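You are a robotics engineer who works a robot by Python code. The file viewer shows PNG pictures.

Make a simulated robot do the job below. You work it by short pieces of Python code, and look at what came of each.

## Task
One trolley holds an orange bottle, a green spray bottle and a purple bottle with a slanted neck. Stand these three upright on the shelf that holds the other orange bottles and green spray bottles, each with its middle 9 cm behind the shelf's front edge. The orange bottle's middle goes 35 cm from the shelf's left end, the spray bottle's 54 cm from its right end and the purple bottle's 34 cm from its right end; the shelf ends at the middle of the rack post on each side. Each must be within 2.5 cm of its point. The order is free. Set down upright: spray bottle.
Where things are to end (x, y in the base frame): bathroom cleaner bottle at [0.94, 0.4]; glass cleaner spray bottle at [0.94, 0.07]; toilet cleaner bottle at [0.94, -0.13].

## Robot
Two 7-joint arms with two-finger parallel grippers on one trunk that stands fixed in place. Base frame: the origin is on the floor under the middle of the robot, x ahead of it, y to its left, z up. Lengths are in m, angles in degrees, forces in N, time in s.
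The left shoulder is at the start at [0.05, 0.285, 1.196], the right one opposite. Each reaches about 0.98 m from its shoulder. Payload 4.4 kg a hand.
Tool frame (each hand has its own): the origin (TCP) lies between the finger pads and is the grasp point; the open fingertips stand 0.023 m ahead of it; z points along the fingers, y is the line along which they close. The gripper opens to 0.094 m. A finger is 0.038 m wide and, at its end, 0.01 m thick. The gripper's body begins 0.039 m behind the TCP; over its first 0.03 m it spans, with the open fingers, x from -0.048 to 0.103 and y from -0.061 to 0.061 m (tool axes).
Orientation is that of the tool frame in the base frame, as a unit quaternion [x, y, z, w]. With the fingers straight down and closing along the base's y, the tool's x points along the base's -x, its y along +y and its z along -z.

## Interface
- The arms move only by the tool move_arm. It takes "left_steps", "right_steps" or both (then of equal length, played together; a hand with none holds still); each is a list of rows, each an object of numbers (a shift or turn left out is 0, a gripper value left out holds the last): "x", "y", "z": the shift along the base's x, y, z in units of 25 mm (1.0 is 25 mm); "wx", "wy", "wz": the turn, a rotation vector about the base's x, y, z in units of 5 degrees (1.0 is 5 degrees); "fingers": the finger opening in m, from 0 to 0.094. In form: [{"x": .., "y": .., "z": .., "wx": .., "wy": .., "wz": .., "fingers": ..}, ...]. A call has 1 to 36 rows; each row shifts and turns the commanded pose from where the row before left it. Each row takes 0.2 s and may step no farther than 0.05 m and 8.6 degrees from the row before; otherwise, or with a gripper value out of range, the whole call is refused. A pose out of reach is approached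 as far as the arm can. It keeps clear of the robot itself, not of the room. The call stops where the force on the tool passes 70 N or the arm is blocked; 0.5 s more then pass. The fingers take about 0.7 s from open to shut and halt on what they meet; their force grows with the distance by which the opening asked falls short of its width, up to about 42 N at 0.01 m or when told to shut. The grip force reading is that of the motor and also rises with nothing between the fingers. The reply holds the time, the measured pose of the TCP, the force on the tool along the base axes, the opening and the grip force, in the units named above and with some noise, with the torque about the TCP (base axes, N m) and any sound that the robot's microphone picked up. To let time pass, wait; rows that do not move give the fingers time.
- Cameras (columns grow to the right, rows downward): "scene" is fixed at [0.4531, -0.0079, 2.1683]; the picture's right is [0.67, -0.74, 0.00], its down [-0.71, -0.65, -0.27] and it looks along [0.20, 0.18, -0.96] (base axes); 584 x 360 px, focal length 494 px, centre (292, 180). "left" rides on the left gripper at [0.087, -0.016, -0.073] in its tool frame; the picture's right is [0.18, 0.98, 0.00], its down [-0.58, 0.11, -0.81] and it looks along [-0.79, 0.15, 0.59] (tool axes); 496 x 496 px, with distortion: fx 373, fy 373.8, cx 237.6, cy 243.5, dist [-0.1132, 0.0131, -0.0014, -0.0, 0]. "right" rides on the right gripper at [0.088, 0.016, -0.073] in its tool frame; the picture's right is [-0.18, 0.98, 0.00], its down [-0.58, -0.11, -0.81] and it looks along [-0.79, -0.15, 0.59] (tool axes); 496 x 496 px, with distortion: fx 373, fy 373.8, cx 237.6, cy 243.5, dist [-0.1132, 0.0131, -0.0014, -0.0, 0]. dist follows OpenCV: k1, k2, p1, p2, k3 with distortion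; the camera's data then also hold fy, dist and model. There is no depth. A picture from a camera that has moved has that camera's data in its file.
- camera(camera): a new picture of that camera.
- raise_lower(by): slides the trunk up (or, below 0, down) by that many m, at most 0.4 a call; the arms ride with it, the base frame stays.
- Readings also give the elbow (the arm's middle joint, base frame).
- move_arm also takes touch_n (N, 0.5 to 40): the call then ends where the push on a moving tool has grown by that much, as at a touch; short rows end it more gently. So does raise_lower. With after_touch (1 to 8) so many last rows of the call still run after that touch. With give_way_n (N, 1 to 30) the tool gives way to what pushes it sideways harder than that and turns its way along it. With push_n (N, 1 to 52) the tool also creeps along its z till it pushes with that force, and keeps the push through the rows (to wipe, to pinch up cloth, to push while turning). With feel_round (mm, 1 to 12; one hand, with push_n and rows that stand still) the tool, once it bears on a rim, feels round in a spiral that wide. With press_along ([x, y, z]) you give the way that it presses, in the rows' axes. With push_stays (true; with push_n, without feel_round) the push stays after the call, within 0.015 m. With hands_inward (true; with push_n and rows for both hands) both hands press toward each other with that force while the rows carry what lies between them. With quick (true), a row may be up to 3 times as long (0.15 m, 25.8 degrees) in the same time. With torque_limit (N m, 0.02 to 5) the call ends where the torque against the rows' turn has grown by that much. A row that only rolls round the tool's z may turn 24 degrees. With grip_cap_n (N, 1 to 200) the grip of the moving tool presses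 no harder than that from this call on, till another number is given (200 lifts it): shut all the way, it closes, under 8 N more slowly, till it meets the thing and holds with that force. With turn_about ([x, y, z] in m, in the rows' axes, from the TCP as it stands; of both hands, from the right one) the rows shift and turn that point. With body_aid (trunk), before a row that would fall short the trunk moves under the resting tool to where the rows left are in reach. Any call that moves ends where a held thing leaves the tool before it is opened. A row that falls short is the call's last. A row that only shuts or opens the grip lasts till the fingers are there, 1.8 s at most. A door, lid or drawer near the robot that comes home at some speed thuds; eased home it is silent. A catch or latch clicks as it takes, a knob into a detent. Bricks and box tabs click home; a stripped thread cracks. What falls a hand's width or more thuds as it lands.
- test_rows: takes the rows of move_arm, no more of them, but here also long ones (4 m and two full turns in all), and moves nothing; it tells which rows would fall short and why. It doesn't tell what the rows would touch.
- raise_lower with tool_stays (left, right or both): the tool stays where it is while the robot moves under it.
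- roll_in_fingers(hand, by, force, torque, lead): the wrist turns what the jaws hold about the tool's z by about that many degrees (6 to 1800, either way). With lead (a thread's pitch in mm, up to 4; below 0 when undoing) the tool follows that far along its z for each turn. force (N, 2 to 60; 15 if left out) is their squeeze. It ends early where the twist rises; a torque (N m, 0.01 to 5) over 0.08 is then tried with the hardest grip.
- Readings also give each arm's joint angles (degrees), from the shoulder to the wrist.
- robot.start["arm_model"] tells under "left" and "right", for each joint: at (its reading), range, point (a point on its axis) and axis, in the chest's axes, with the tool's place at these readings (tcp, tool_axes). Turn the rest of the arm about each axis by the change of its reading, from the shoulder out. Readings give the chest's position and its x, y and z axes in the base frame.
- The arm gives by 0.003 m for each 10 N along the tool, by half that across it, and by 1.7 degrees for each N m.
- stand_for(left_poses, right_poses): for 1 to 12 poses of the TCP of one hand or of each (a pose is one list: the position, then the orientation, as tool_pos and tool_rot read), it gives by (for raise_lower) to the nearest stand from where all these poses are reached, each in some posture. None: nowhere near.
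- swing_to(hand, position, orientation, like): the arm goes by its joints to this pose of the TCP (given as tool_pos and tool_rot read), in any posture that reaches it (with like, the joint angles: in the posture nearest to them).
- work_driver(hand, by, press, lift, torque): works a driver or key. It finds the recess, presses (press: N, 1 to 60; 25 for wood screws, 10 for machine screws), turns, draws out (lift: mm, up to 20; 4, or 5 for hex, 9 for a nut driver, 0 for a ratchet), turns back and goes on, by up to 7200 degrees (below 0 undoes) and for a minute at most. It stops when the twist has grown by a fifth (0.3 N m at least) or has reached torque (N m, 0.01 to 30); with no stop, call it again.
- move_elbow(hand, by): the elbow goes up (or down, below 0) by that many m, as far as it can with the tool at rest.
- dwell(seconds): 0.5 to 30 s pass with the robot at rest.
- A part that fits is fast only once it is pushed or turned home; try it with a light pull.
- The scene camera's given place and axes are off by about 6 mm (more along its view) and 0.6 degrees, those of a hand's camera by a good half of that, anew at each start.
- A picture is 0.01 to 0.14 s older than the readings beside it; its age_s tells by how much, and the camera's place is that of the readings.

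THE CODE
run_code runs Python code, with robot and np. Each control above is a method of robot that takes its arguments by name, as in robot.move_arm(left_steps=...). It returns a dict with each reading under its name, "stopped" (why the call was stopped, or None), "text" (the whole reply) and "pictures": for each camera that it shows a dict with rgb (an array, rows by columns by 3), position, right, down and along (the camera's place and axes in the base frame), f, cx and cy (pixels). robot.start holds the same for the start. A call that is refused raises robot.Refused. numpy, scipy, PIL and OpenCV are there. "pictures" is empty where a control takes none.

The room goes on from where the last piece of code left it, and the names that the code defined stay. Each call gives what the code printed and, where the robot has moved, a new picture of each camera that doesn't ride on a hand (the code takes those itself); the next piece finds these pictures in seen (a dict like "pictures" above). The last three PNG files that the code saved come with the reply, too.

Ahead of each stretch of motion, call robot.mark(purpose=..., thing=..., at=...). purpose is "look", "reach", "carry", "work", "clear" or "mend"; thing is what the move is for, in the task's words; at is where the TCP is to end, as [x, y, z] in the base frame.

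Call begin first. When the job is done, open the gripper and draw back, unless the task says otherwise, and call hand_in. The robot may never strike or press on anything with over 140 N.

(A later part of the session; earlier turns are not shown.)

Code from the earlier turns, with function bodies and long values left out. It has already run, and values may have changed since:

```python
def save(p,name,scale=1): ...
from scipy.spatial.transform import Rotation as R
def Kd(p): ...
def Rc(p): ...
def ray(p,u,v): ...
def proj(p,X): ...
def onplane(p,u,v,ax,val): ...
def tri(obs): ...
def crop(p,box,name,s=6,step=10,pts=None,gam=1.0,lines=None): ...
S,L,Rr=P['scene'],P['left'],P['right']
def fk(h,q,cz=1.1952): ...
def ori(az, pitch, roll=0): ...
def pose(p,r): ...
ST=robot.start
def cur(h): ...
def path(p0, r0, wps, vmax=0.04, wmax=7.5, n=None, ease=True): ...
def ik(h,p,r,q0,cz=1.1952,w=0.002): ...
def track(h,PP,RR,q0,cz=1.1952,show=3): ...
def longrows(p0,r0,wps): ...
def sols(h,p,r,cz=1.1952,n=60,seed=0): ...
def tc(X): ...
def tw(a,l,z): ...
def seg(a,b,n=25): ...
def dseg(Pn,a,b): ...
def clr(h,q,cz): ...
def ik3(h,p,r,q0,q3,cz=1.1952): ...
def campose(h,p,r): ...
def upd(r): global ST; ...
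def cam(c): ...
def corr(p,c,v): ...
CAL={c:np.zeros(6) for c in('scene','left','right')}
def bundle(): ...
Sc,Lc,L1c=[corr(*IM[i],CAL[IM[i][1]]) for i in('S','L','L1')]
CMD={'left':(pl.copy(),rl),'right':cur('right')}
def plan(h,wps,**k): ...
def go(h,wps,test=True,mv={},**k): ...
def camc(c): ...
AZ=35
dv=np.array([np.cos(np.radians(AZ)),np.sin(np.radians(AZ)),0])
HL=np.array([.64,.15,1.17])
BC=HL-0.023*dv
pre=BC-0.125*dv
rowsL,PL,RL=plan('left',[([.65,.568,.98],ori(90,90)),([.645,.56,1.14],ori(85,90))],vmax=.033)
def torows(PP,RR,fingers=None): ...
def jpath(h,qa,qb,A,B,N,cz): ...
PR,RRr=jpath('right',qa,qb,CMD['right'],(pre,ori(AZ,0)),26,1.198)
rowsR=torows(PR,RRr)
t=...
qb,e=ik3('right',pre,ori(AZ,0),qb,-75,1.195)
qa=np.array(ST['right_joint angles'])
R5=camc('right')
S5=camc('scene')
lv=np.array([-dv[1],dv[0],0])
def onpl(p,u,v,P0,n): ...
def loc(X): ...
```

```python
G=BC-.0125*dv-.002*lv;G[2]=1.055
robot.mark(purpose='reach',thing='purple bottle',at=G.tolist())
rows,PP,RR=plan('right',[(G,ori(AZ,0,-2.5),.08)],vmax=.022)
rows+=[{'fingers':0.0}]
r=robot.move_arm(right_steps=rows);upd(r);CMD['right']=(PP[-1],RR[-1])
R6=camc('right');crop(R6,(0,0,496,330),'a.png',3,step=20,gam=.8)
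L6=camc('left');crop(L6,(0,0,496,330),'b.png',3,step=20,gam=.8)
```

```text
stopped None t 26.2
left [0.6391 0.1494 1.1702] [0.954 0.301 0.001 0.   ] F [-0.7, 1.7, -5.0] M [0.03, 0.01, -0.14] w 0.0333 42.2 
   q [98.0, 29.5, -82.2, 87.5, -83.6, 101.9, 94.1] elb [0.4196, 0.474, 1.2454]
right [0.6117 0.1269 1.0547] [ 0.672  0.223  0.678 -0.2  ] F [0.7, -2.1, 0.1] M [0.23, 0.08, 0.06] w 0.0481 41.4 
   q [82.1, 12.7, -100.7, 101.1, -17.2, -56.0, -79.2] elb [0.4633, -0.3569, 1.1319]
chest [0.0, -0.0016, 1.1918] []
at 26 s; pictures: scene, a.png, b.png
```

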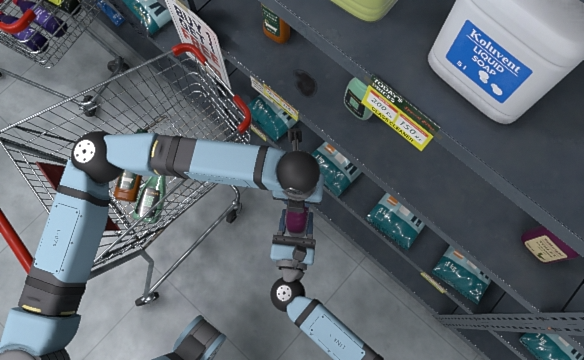

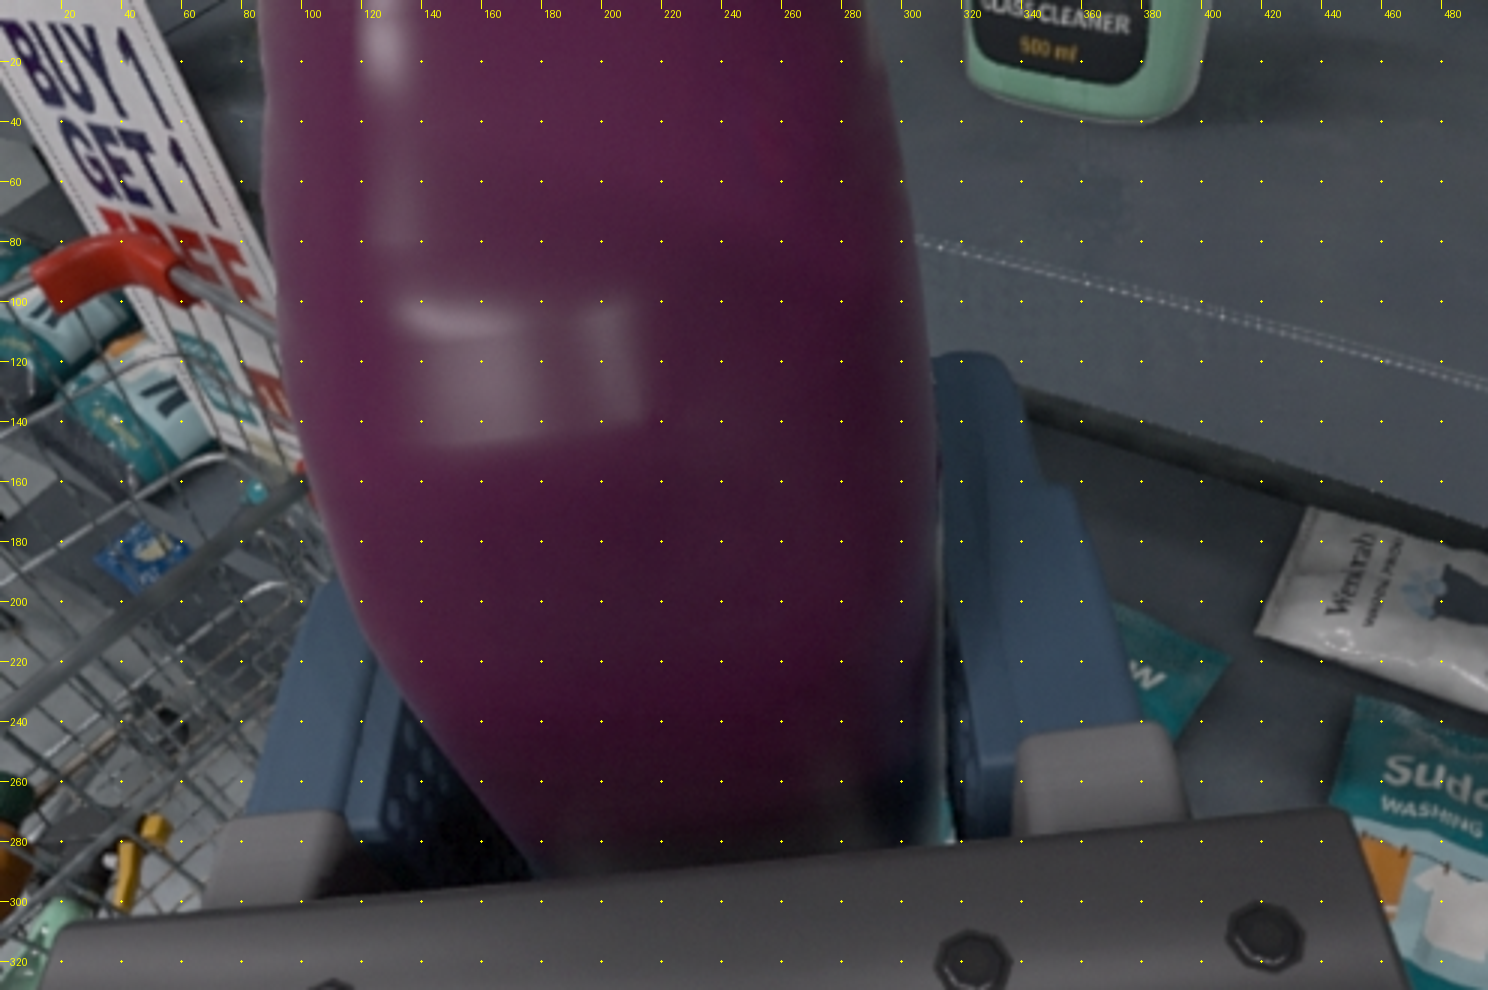

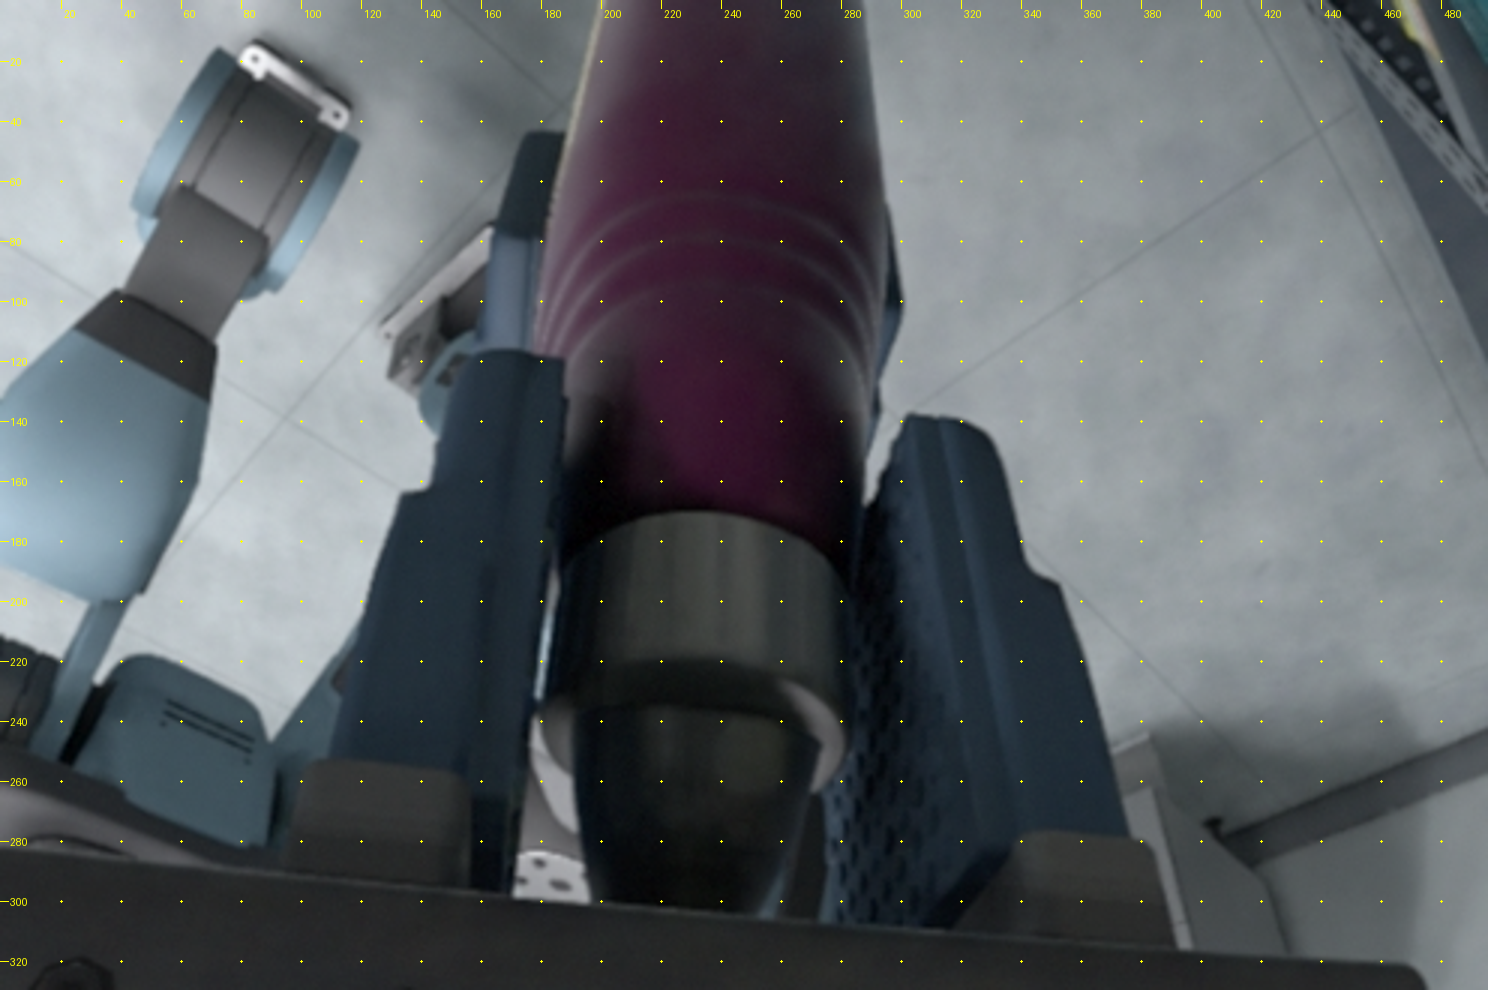

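```python
def track2(h,PP,RR,q0,cz,show=3):
    q=np.array(q0,float)
    for i in range(len(PP)):
        q,e=ik(h,PP[i],RR[i],q,cz,0.02)
        if i%show==0 or i==len(PP)-1: print(i,PP[i].round(2),q.round(0),round(e,3),fk(h,q,cz)[2][3].round(2),np.array(clr(h,q,cz)))
    return q
WL=[([.635,.16,1.24],ori(AZ,90)),([.56,.45,1.2],ori(33,80)),([.49,.69,1.02],ori(32,70))]
rows,PP,RR=plan('left',WL+[([.46,.71,.8],ori(32,75)),([.452,.71,.6],ori(32,90))])
track2('left',PP,RR,ST['left_joint angles'],1.195)
for q3 in(-110,-130):
    q,e=ik3('left',np.array(WL[-1][0]),WL[-1][1],np.array([100,70,q3,95,-90,60,40.]),q3);print(q.round(0),e)
    rows,PP,RR=path(*WL[-1],[([.46,.71,.8],ori(32,75)),([.452,.71,.6],ori(32,90))]);track2('left',PP,RR,q,1.195,4)
```

```text
0 [0.64 0.15 1.17] [ 98.  30. -82.  87. -84. 102.  94.] 0.0 [0.42 0.48 1.25] [0.249 0.251]
3 [0.63 0.17 1.24] [103.  31. -80.  86. -81. 107.  93.] 0.0 [0.41 0.48 1.28] [0.254 0.258]
6 [0.61 0.27 1.23] [103.  44. -80.  96. -83. 107.  87.] 0.0 [0.36 0.56 1.27] [0.242 0.244]
9 [0.57 0.4  1.21] [102.  61. -80. 103. -88. 106.  75.] 0.0 [0.27 0.64 1.24] [0.226 0.226]
12 [0.54 0.51 1.18] [100.  74. -81. 105. -94. 101.  63.] 0.0 [0.18 0.68 1.22] [0.215 0.216]
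15 [0.52 0.62 1.11] [ 95.  86. -85. 104. -99.  90.  50.] 0.0 [0.1 0.7 1.2] [0.211 0.214]
18 [0.49 0.69 1.03] [  89.   93.  -91.  103. -104.   74.   44.] 0.0 [0.05 0.71 1.19] [0.202 0.217]
21 [0.47 0.7  0.93] [  83.   93.  -98.  100. -105.   61.   44.] 0.0 [0.05 0.71 1.19] [0.166 0.156]
24 [0.46 0.71 0.81] [  74.   87. -107.   93. -105.   47.   46.] 0.0 [0.09 0.7  1.18] [0.124 0.145]
27 [0.45 0.71 0.7 ] [  65.   76. -111.   78.  -93.   39.   39.] 0.0 [0.15 0.69 1.14] [0.107 0.154]
30 [0.45 0.71 0.6 ] [  54.   65. -108.   61.  -76.   38.   24.] 0.0 [0.21 0.66 1.07] [0.098 0.128]
[ 108.   94. -110.  103. -105.   73.   44.] 2.919478634349691e-07
0 [0.49 0.69 1.02] [ 108.   94. -110.  103. -105.   73.   44.] 0.0 [0.05 0.71 1.19] [0.192 0.214]
4 [0.47 0.71 0.89] [  99.   92. -120.   98. -106.   56.   45.] 0.0 [0.06 0.71 1.19] [0.147 0.142]
8 [0.46 0.71 0.73] [  84.   79. -129.   84.  -95.   38.   43.] 0.0 [0.15 0.69 1.17] [0.126 0.154]
12 [0.45 0.71 0.6 ] [  62.   63. -123.   61.  -67.   34.   22.] 0.0 [0.23 0.65 1.09] [0.123 0.143]
[ 129.   94. -130.  103. -106.   75.   43.] 4.6372890040059784e-07
0 [0.49 0.69 1.02] [ 129.   94. -130.  103. -106.   75.   43.] 0.0 [0.04 0.7  1.17] [0.184 0.21 ]
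4 [0.47 0.71 0.89] [ 121.   93. -141.   98. -107.   57.   44.] 0.0 [0.05 0.71 1.18] [0.143 0.142]
8 [0.46 0.71 0.73] [  97.   76. -146.   84.  -91.   34.   43.] 0.0 [0.16 0.69 1.19] [0.144 0.154]
12 [0.45 0.71 0.6 ] [  67.   61. -132.   61.  -60.   32.   19.] 0.0 [0.24 0.65 1.1 ] [0.14  0.153]
at 26 s; pictures: none, as the robot has not moved
```

```python
AZP=25;dp_=np.array([np.cos(np.radians(AZP)),np.sin(np.radians(AZP)),0])
TP=np.array([.94,-.13,1.033])-.019*dp_
FR=TP-.13*dp_+[0,0,.027]
rowsR,PR,RRr=plan('right',[([.69,-.06,1.06],ori(30,3,0)),(FR,ori(AZP,4,0))],vmax=.03)
rr,P2,R2=path(FR,ori(AZP,4),[(TP,ori(AZP,4))],vmax=.03)
q=track2('right',PR,RRr,ST['right_joint angles'],1.192);track2('right',P2,R2,q,1.192)
rowsL,PL,RL=plan('left',WL,vmax=.037)
rowsL=[{'fingers':.088}]+rowsL
n=len(rowsL);rowsRR=[{}]*5+rowsR;rowsRR+=[{}]*(n-len(rowsRR));print(n,len(rowsRR))
print(robot.test_rows(left_steps=rowsL,right_steps=rowsRR)['text'])
```

```text
0 [0.61 0.13 1.06] [  82.   13. -101.  101.  -17.  -56.  -79.] 0.0 [ 0.46 -0.36  1.13] [0.558 0.375]
3 [0.63 0.06 1.06] [  83.   22. -101.  105.  -17.  -52.  -78.] 0.0 [ 0.44 -0.42  1.14] [0.622 0.439]
6 [ 0.67 -0.02  1.06] [  84.   31. -101.  106.  -17.  -46.  -76.] 0.0 [ 0.42 -0.48  1.15] [0.701 0.51 ]
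9 [ 0.71 -0.1   1.06] [  85.   37. -100.  102.  -18.  -38.  -74.] 0.0 [ 0.4  -0.52  1.16] [0.762 0.575]
12 [ 0.77 -0.16  1.06] [ 85.  40. -99.  93. -20. -29. -71.] 0.0 [ 0.38 -0.54  1.16] [0.762 0.639]
14 [ 0.8  -0.19  1.06] [ 84.  40. -98.  87. -21. -24. -70.] 0.0 [ 0.38 -0.54  1.15] [0.762 0.67 ]
0 [ 0.8  -0.19  1.06] [ 84.  40. -98.  87. -21. -24. -70.] 0.0 [ 0.38 -0.54  1.15] [0.762 0.67 ]
3 [ 0.86 -0.17  1.05] [ 81.  31. -95.  73. -25. -19. -68.] 0.0 [ 0.42 -0.48  1.13] [0.762 0.65 ]
6 [ 0.92 -0.14  1.03] [ 77.  21. -87.  55. -32. -11. -66.] 0.0 [ 0.44 -0.42  1.11] [0.762 0.636]
21 21
every row is in reach
at 26 s; pictures: scene
```

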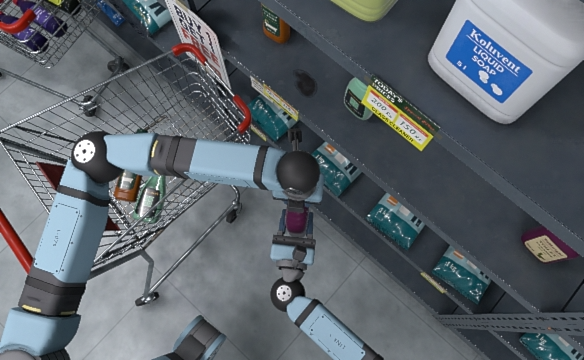

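```python
AZP=10;dp_=np.array([np.cos(np.radians(AZP)),np.sin(np.radians(AZP)),0])
TP=np.array([.94,-.13,1.033])-.019*dp_
FR=TP-.11*dp_+[0,0,.027]
robot.mark(purpose='clear',thing='purple bottle',at=WL[0][0])
rows,PP,RR=plan('left',[WL[0]],vmax=.028)
r=robot.move_arm(left_steps=[{'fingers':.088}]+rows);upd(r);CMD['left']=(PP[-1],RR[-1])
L7=camc('left');S7=camc('scene')
assert r['stopped'] is None and r['right_grip_width']>.045
rowsL,PL,RL=plan('left',WL[1:],vmax=.037)
rowsR,PR,RRr=plan('right',[([.70,-.07,1.06],ori(20,3,0)),(FR,ori(AZP,4,0))],n=len(rowsL))
t=robot.test_rows(left_steps=rowsL,right_steps=rowsR)['text'];print(t,len(rowsL),len(rowsR))
if 'every row' in t:
    robot.mark(purpose='carry',thing='purple bottle',at=TP.tolist())
    r=robot.move_arm(left_steps=rowsL,right_steps=rowsR);upd(r);CMD['left']=(PL[-1],RL[-1]);CMD['right']=(PR[-1],RRr[-1])
    S8=camc('scene');crop(S8,(380,160,584,330),'a.png',7,gam=.8)
    R8=camc('right');crop(R8,(0,0,496,330),'b.png',2,step=20,gam=.8)
    L8=camc('left');crop(L8,(0,0,496,330),'c.png',3,step=20,gam=.8)
```

```text
stopped None t 28.1
left [0.6347 0.1603 1.2411] [0.954 0.299 0.001 0.001] F [-0.6, 0.9, 1.1] M [-0.01, -0.01, -0.02] w 0.0877 0.0 
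   q [107.3, 29.7, -86.9, 84.9, -75.9, 102.6, 92.0] elb [0.4052, 0.4785, 1.31]
right [0.6115 0.1279 1.0549] [ 0.672  0.226  0.677 -0.197] F [-0.4, -0.4, 0.2] M [-0.06, 0.08, 0.0] w 0.0481 42.1 
   q [82.0, 12.5, -101.1, 101.0, -17.4, -56.1, -79.4] elb [0.4587, -0.3562, 1.1378]
chest [-0.0004, -0.0013, 1.1967] []
every row is in reach 18 18
stopped None t 32.2
left [0.4906 0.6893 1.0203] [ 0.946  0.271  0.168 -0.05 ] F [0.8, 0.5, 0.2] M [0.01, -0.01, 0.0] w 0.0877 0.0 
   q [90.9, 93.4, -93.8, 102.9, -104.6, 72.4, 43.9] elb [0.0429, 0.7057, 1.1935]
right [ 0.8125 -0.1525  1.06  ] [ 0.729  0.062  0.679 -0.06 ] F [-0.9, 0.5, -5.7] M [-0.02, 0.1, 0.0] w 0.0481 41.9 
   q [84.6, 32.0, -99.2, 86.7, -10.3, -45.8, -76.6] elb [0.4145, -0.4921, 1.1537]
chest [0.0006, 0.0003, 1.1942] []
at 32 s; pictures: scene, a.png, b.png, c.png
```

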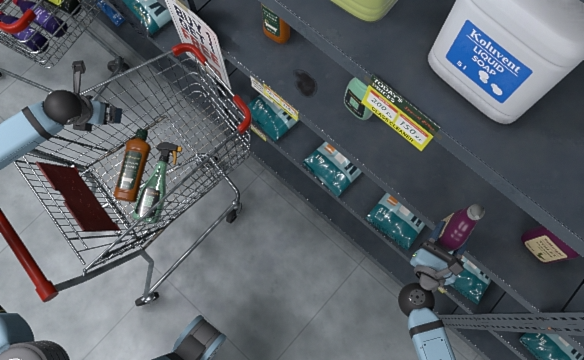

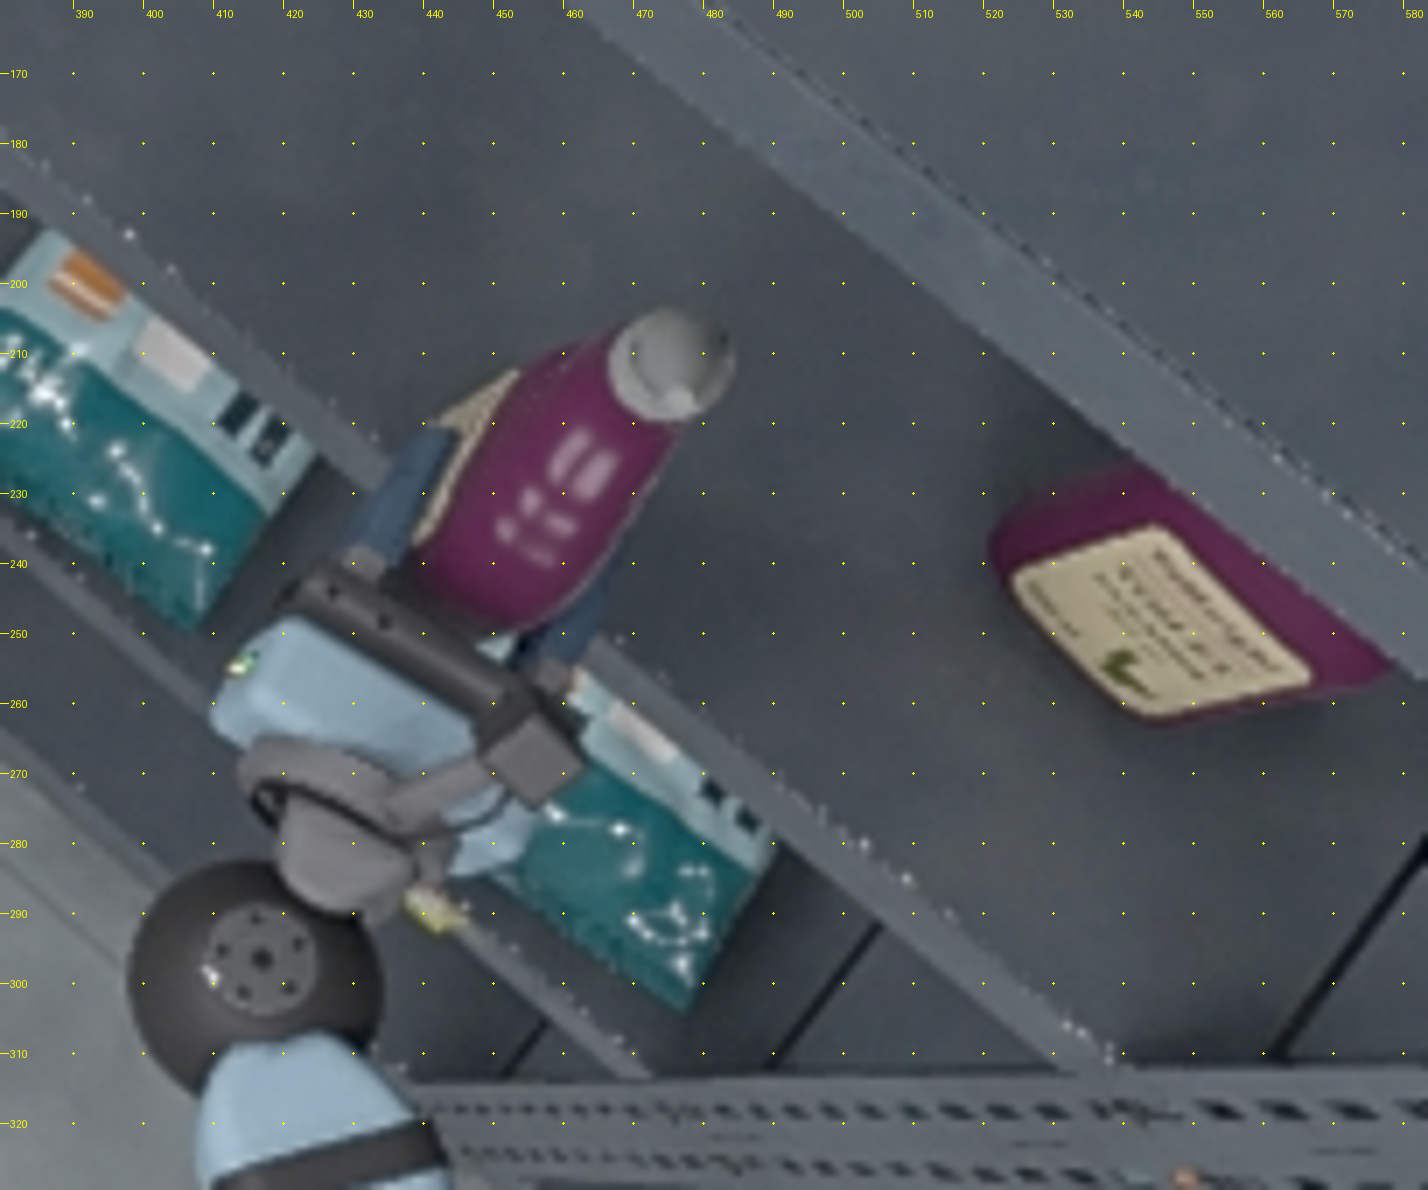

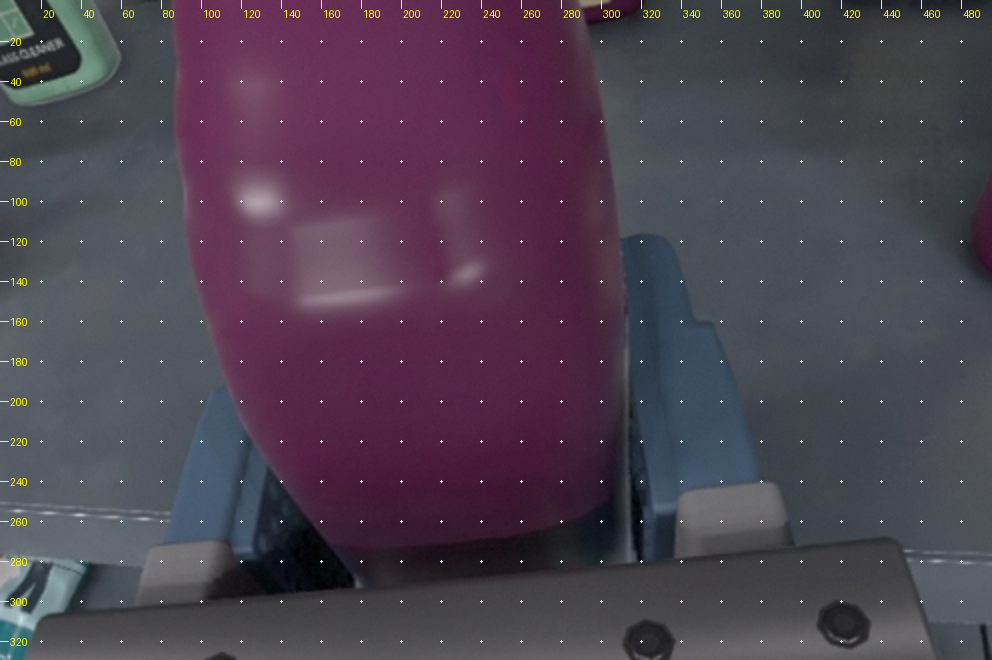

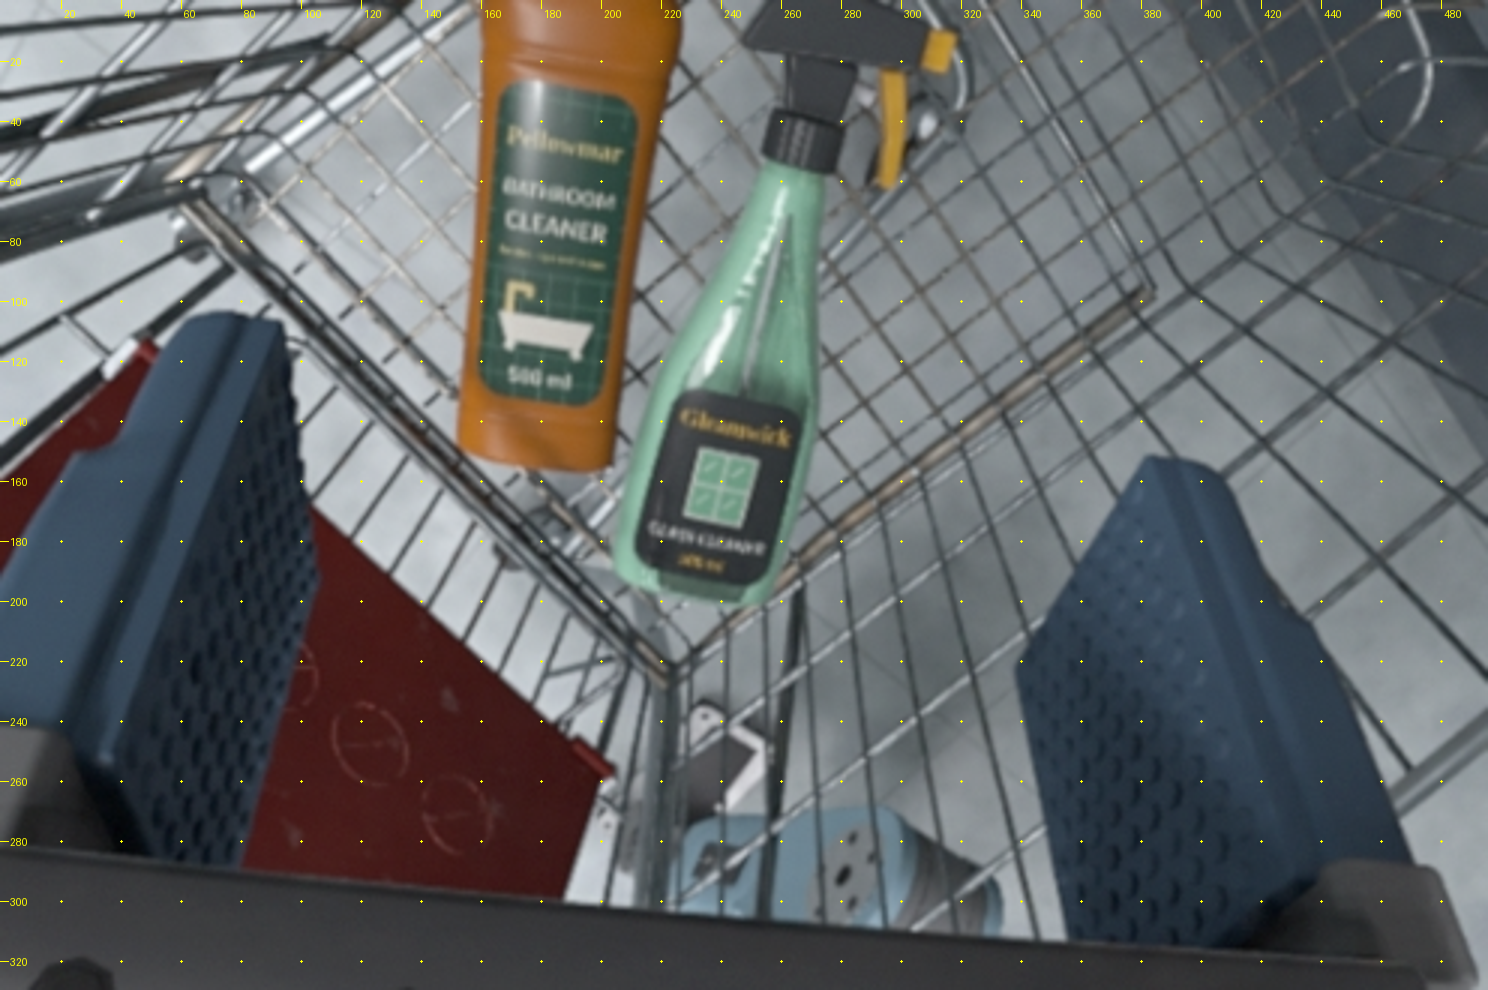

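```python
tp=np.array(ST['right_tool_pos']);l_=np.array([-dp_[1],dp_[0],0])
c=onplane(S8,475.5,211.5,2,1.176);print('cap',(c-tp)@dp_,(c-tp)@l_)
def edgefit(obs):
    # line along y: solve x,z from image points
    A=[];b=[]
    for p,u,v in obs:
        o,w=ray(p,u,v);n=np.array([w[2],-w[0]]);n/=np.linalg.norm(n);A.append(n);b.append(n@o[[0,2]])
    s=np.linalg.lstsq(A,b,rcond=None)[0];return s,np.array(A)@s-b
Rrc=corr(Rr,'right',CAL['right'])
print(edgefit([(R8,40,256),(R8,480,277),(R6,310,81),(R6,480,126),(R5,300,23),(R5,430,43.5),(Rrc,260,228),(Lc,200,218.5)]))
print('other purple',onplane(R8,300,11,2,.949),onplane(R8,486,115,2,.955))
```

```text
cap 0.042314002378707374 -0.0025914769740443123
(array([0.8563, 0.9435]), array([ 0.0007,  0.0015,  0.0005, -0.0012,  0.0033,  0.0011, -0.0056,
       -0.0002]))
other purple [ 1.169  -0.1448  0.949 ] [ 0.9846 -0.2924  0.955 ]
at 32 s; pictures: none, as the robot has not moved
```

```python
TP=np.array([.941,-.13,1.038])-.018*dp_+.002*l_
go('right',[(TP-.03*dp_+[0,0,.014],ori(AZP,4)),(TP,ori(AZP,4))],vmax=.022)
def lower(h,n=14,step=.0015,tn=3.5):
    r=robot.move_arm(**{h+'_steps':[{'z':-step/.025}]*n},touch_n=tn);upd(r);CMD[h]=cur(h);return r
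r=lower('right')
S9=camc('scene');crop(S9,(420,140,584,300),'a.png',7,gam=.8)
R9=camc('right');crop(R9,(0,0,496,330),'b.png',2,step=20,gam=.8)
```

```text
stopped None t 34.0
left [0.4904 0.689  1.0199] [ 0.946  0.271  0.168 -0.05 ] F [0.2, -0.6, -0.9] M [0.03, 0.01, -0.02] w 0.0877 0.1 
   q [90.7, 93.3, -94.0, 102.9, -104.7, 72.0, 44.0] elb [0.0451, 0.707, 1.1968]
right [ 0.9238 -0.1301  1.0398] [ 0.728  0.061  0.68  -0.059] F [-0.1, -0.4, -1.8] M [-0.07, 0.07, -0.02] w 0.0481 42.0 
   q [82.0, 17.8, -97.6, 57.1, -14.7, -31.0, -71.8] elb [0.4527, -0.3941, 1.1355]
chest [0.0003, -0.0006, 1.1978] []
stopped stopped in row 3 (right hand): the force on the tool changed by as much as was asked; the commanded pose now lies on the row's line, as far along as the tool got t 35.1
left [0.4904 0.6889 1.0199] [ 0.946  0.271  0.168 -0.05 ] F [-0.3, -0.5, 0.7] M [0.0, -0.02, 0.01] w 0.0877 0.0 
   q [90.7, 93.3, -94.0, 102.9, -104.7, 72.1, 44.0] elb [0.0451, 0.707, 1.1968]
right [ 0.9238 -0.1299  1.0398] [ 0.728  0.062  0.68  -0.058] F [-1.1, 0.0, -2.6] M [-0.08, 0.05, 0.0] w 0.0481 42.1 
   q [82.0, 17.8, -97.6, 57.1, -14.5, -31.0, -72.1] elb [0.4527, -0.3941, 1.1355]
chest [0.0002, -0.0006, 1.1976] []
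at 35 s; pictures: scene, a.png, b.png
```

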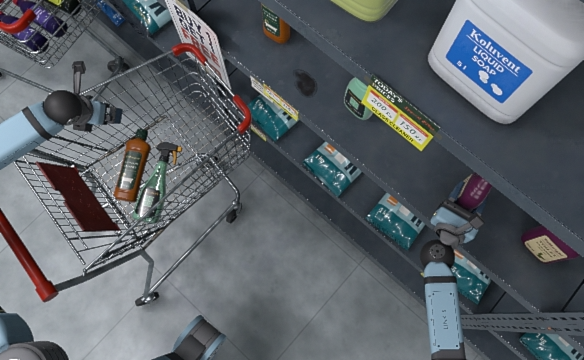

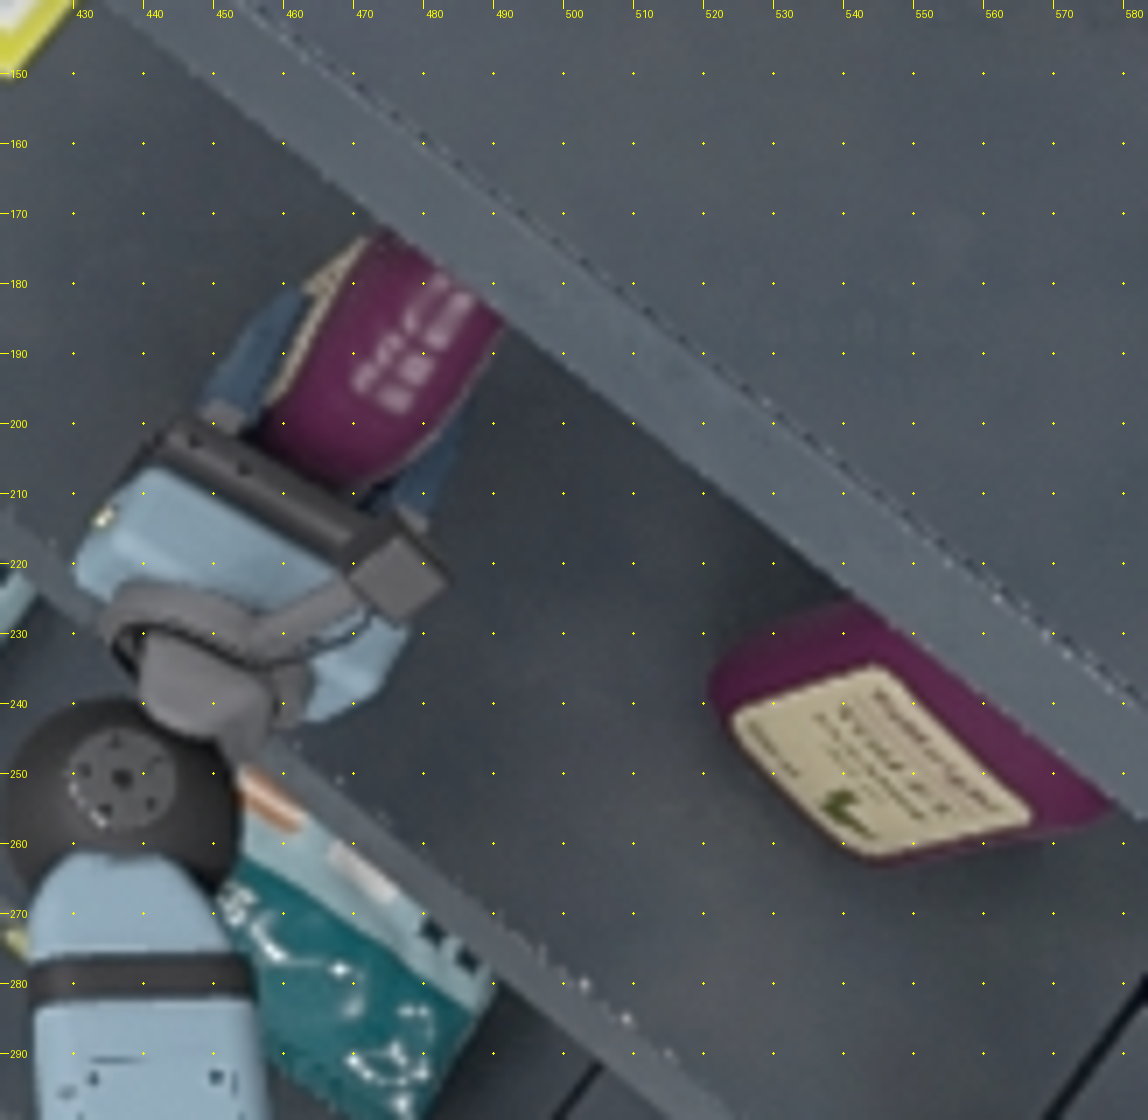

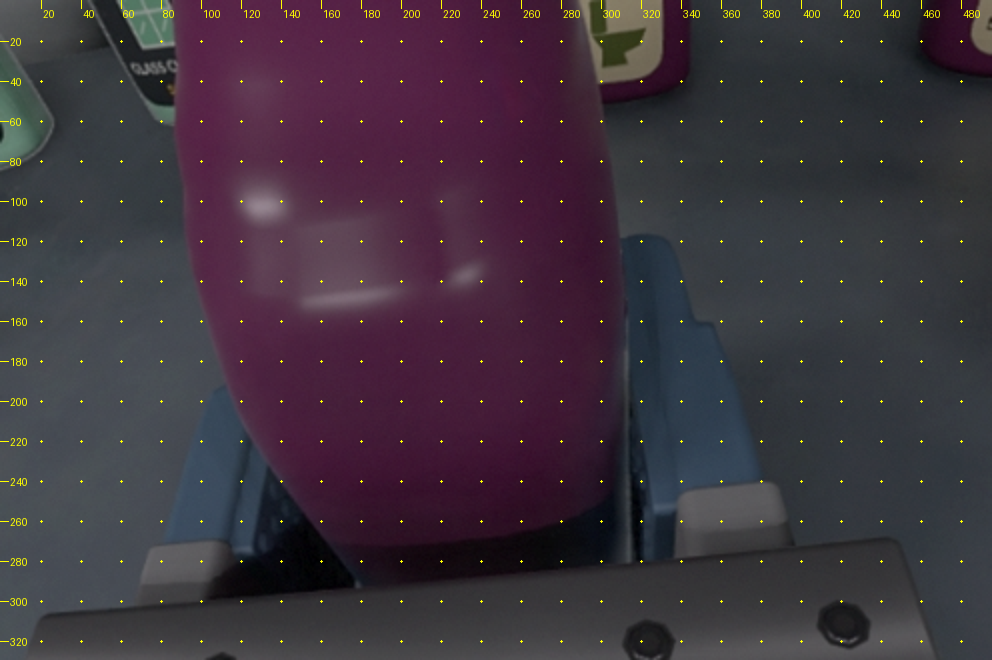

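```python
p,rr_=CMD['right'];END=p-.19*dp_+[0,0,.03]
robot.mark(purpose='clear',thing='purple bottle',at=END.tolist())
rows,PP,RR=plan('right',[(p-.08*dp_+[0,0,.006],ori(AZP,4)),(END,ori(AZP,4))],vmax=.028)
r=robot.move_arm(right_steps=[{'fingers':.09}]+rows);upd(r);CMD['right']=(PP[-1],RR[-1])
S10=camc('scene')
th=np.linspace(0,2*np.pi,25)
circ=lambda x,y,r,z=.95:np.c_[x+r*np.cos(th),y+r*np.sin(th),np.full(25,z)]
crop(S10,(400,140,584,300),'a.png',7,gam=.8,lines=[circ(.94,-.13,.025)])
R10=camc('right');crop(R10,(0,0,496,330),'b.png',3,step=20,gam=.8)
crop(L8,(135,0,330,215),'c.png',6,step=10,gam=.8)
```

```text
stopped None t 38.6
left [0.4903 0.6889 1.0201] [ 0.946  0.271  0.168 -0.05 ] F [-0.6, -0.1, 0.3] M [0.02, 0.01, 0.02] w 0.0877 0.1 
   q [90.9, 93.3, -94.0, 102.9, -104.6, 72.3, 44.0] elb [0.0463, 0.7034, 1.1948]
right [ 0.7352 -0.1636  1.0683] [ 0.729  0.066  0.679 -0.06 ] F [0.2, 0.1, -0.4] M [0.01, 0.03, 0.05] w 0.0901 0.0 
   q [85.3, 39.1, -100.0, 102.0, -10.3, -53.5, -78.3] elb [0.3867, -0.5334, 1.1641]
chest [-0.0005, 0.0005, 1.1952] []
at 39 s; pictures: scene, a.png, b.png, c.png
```

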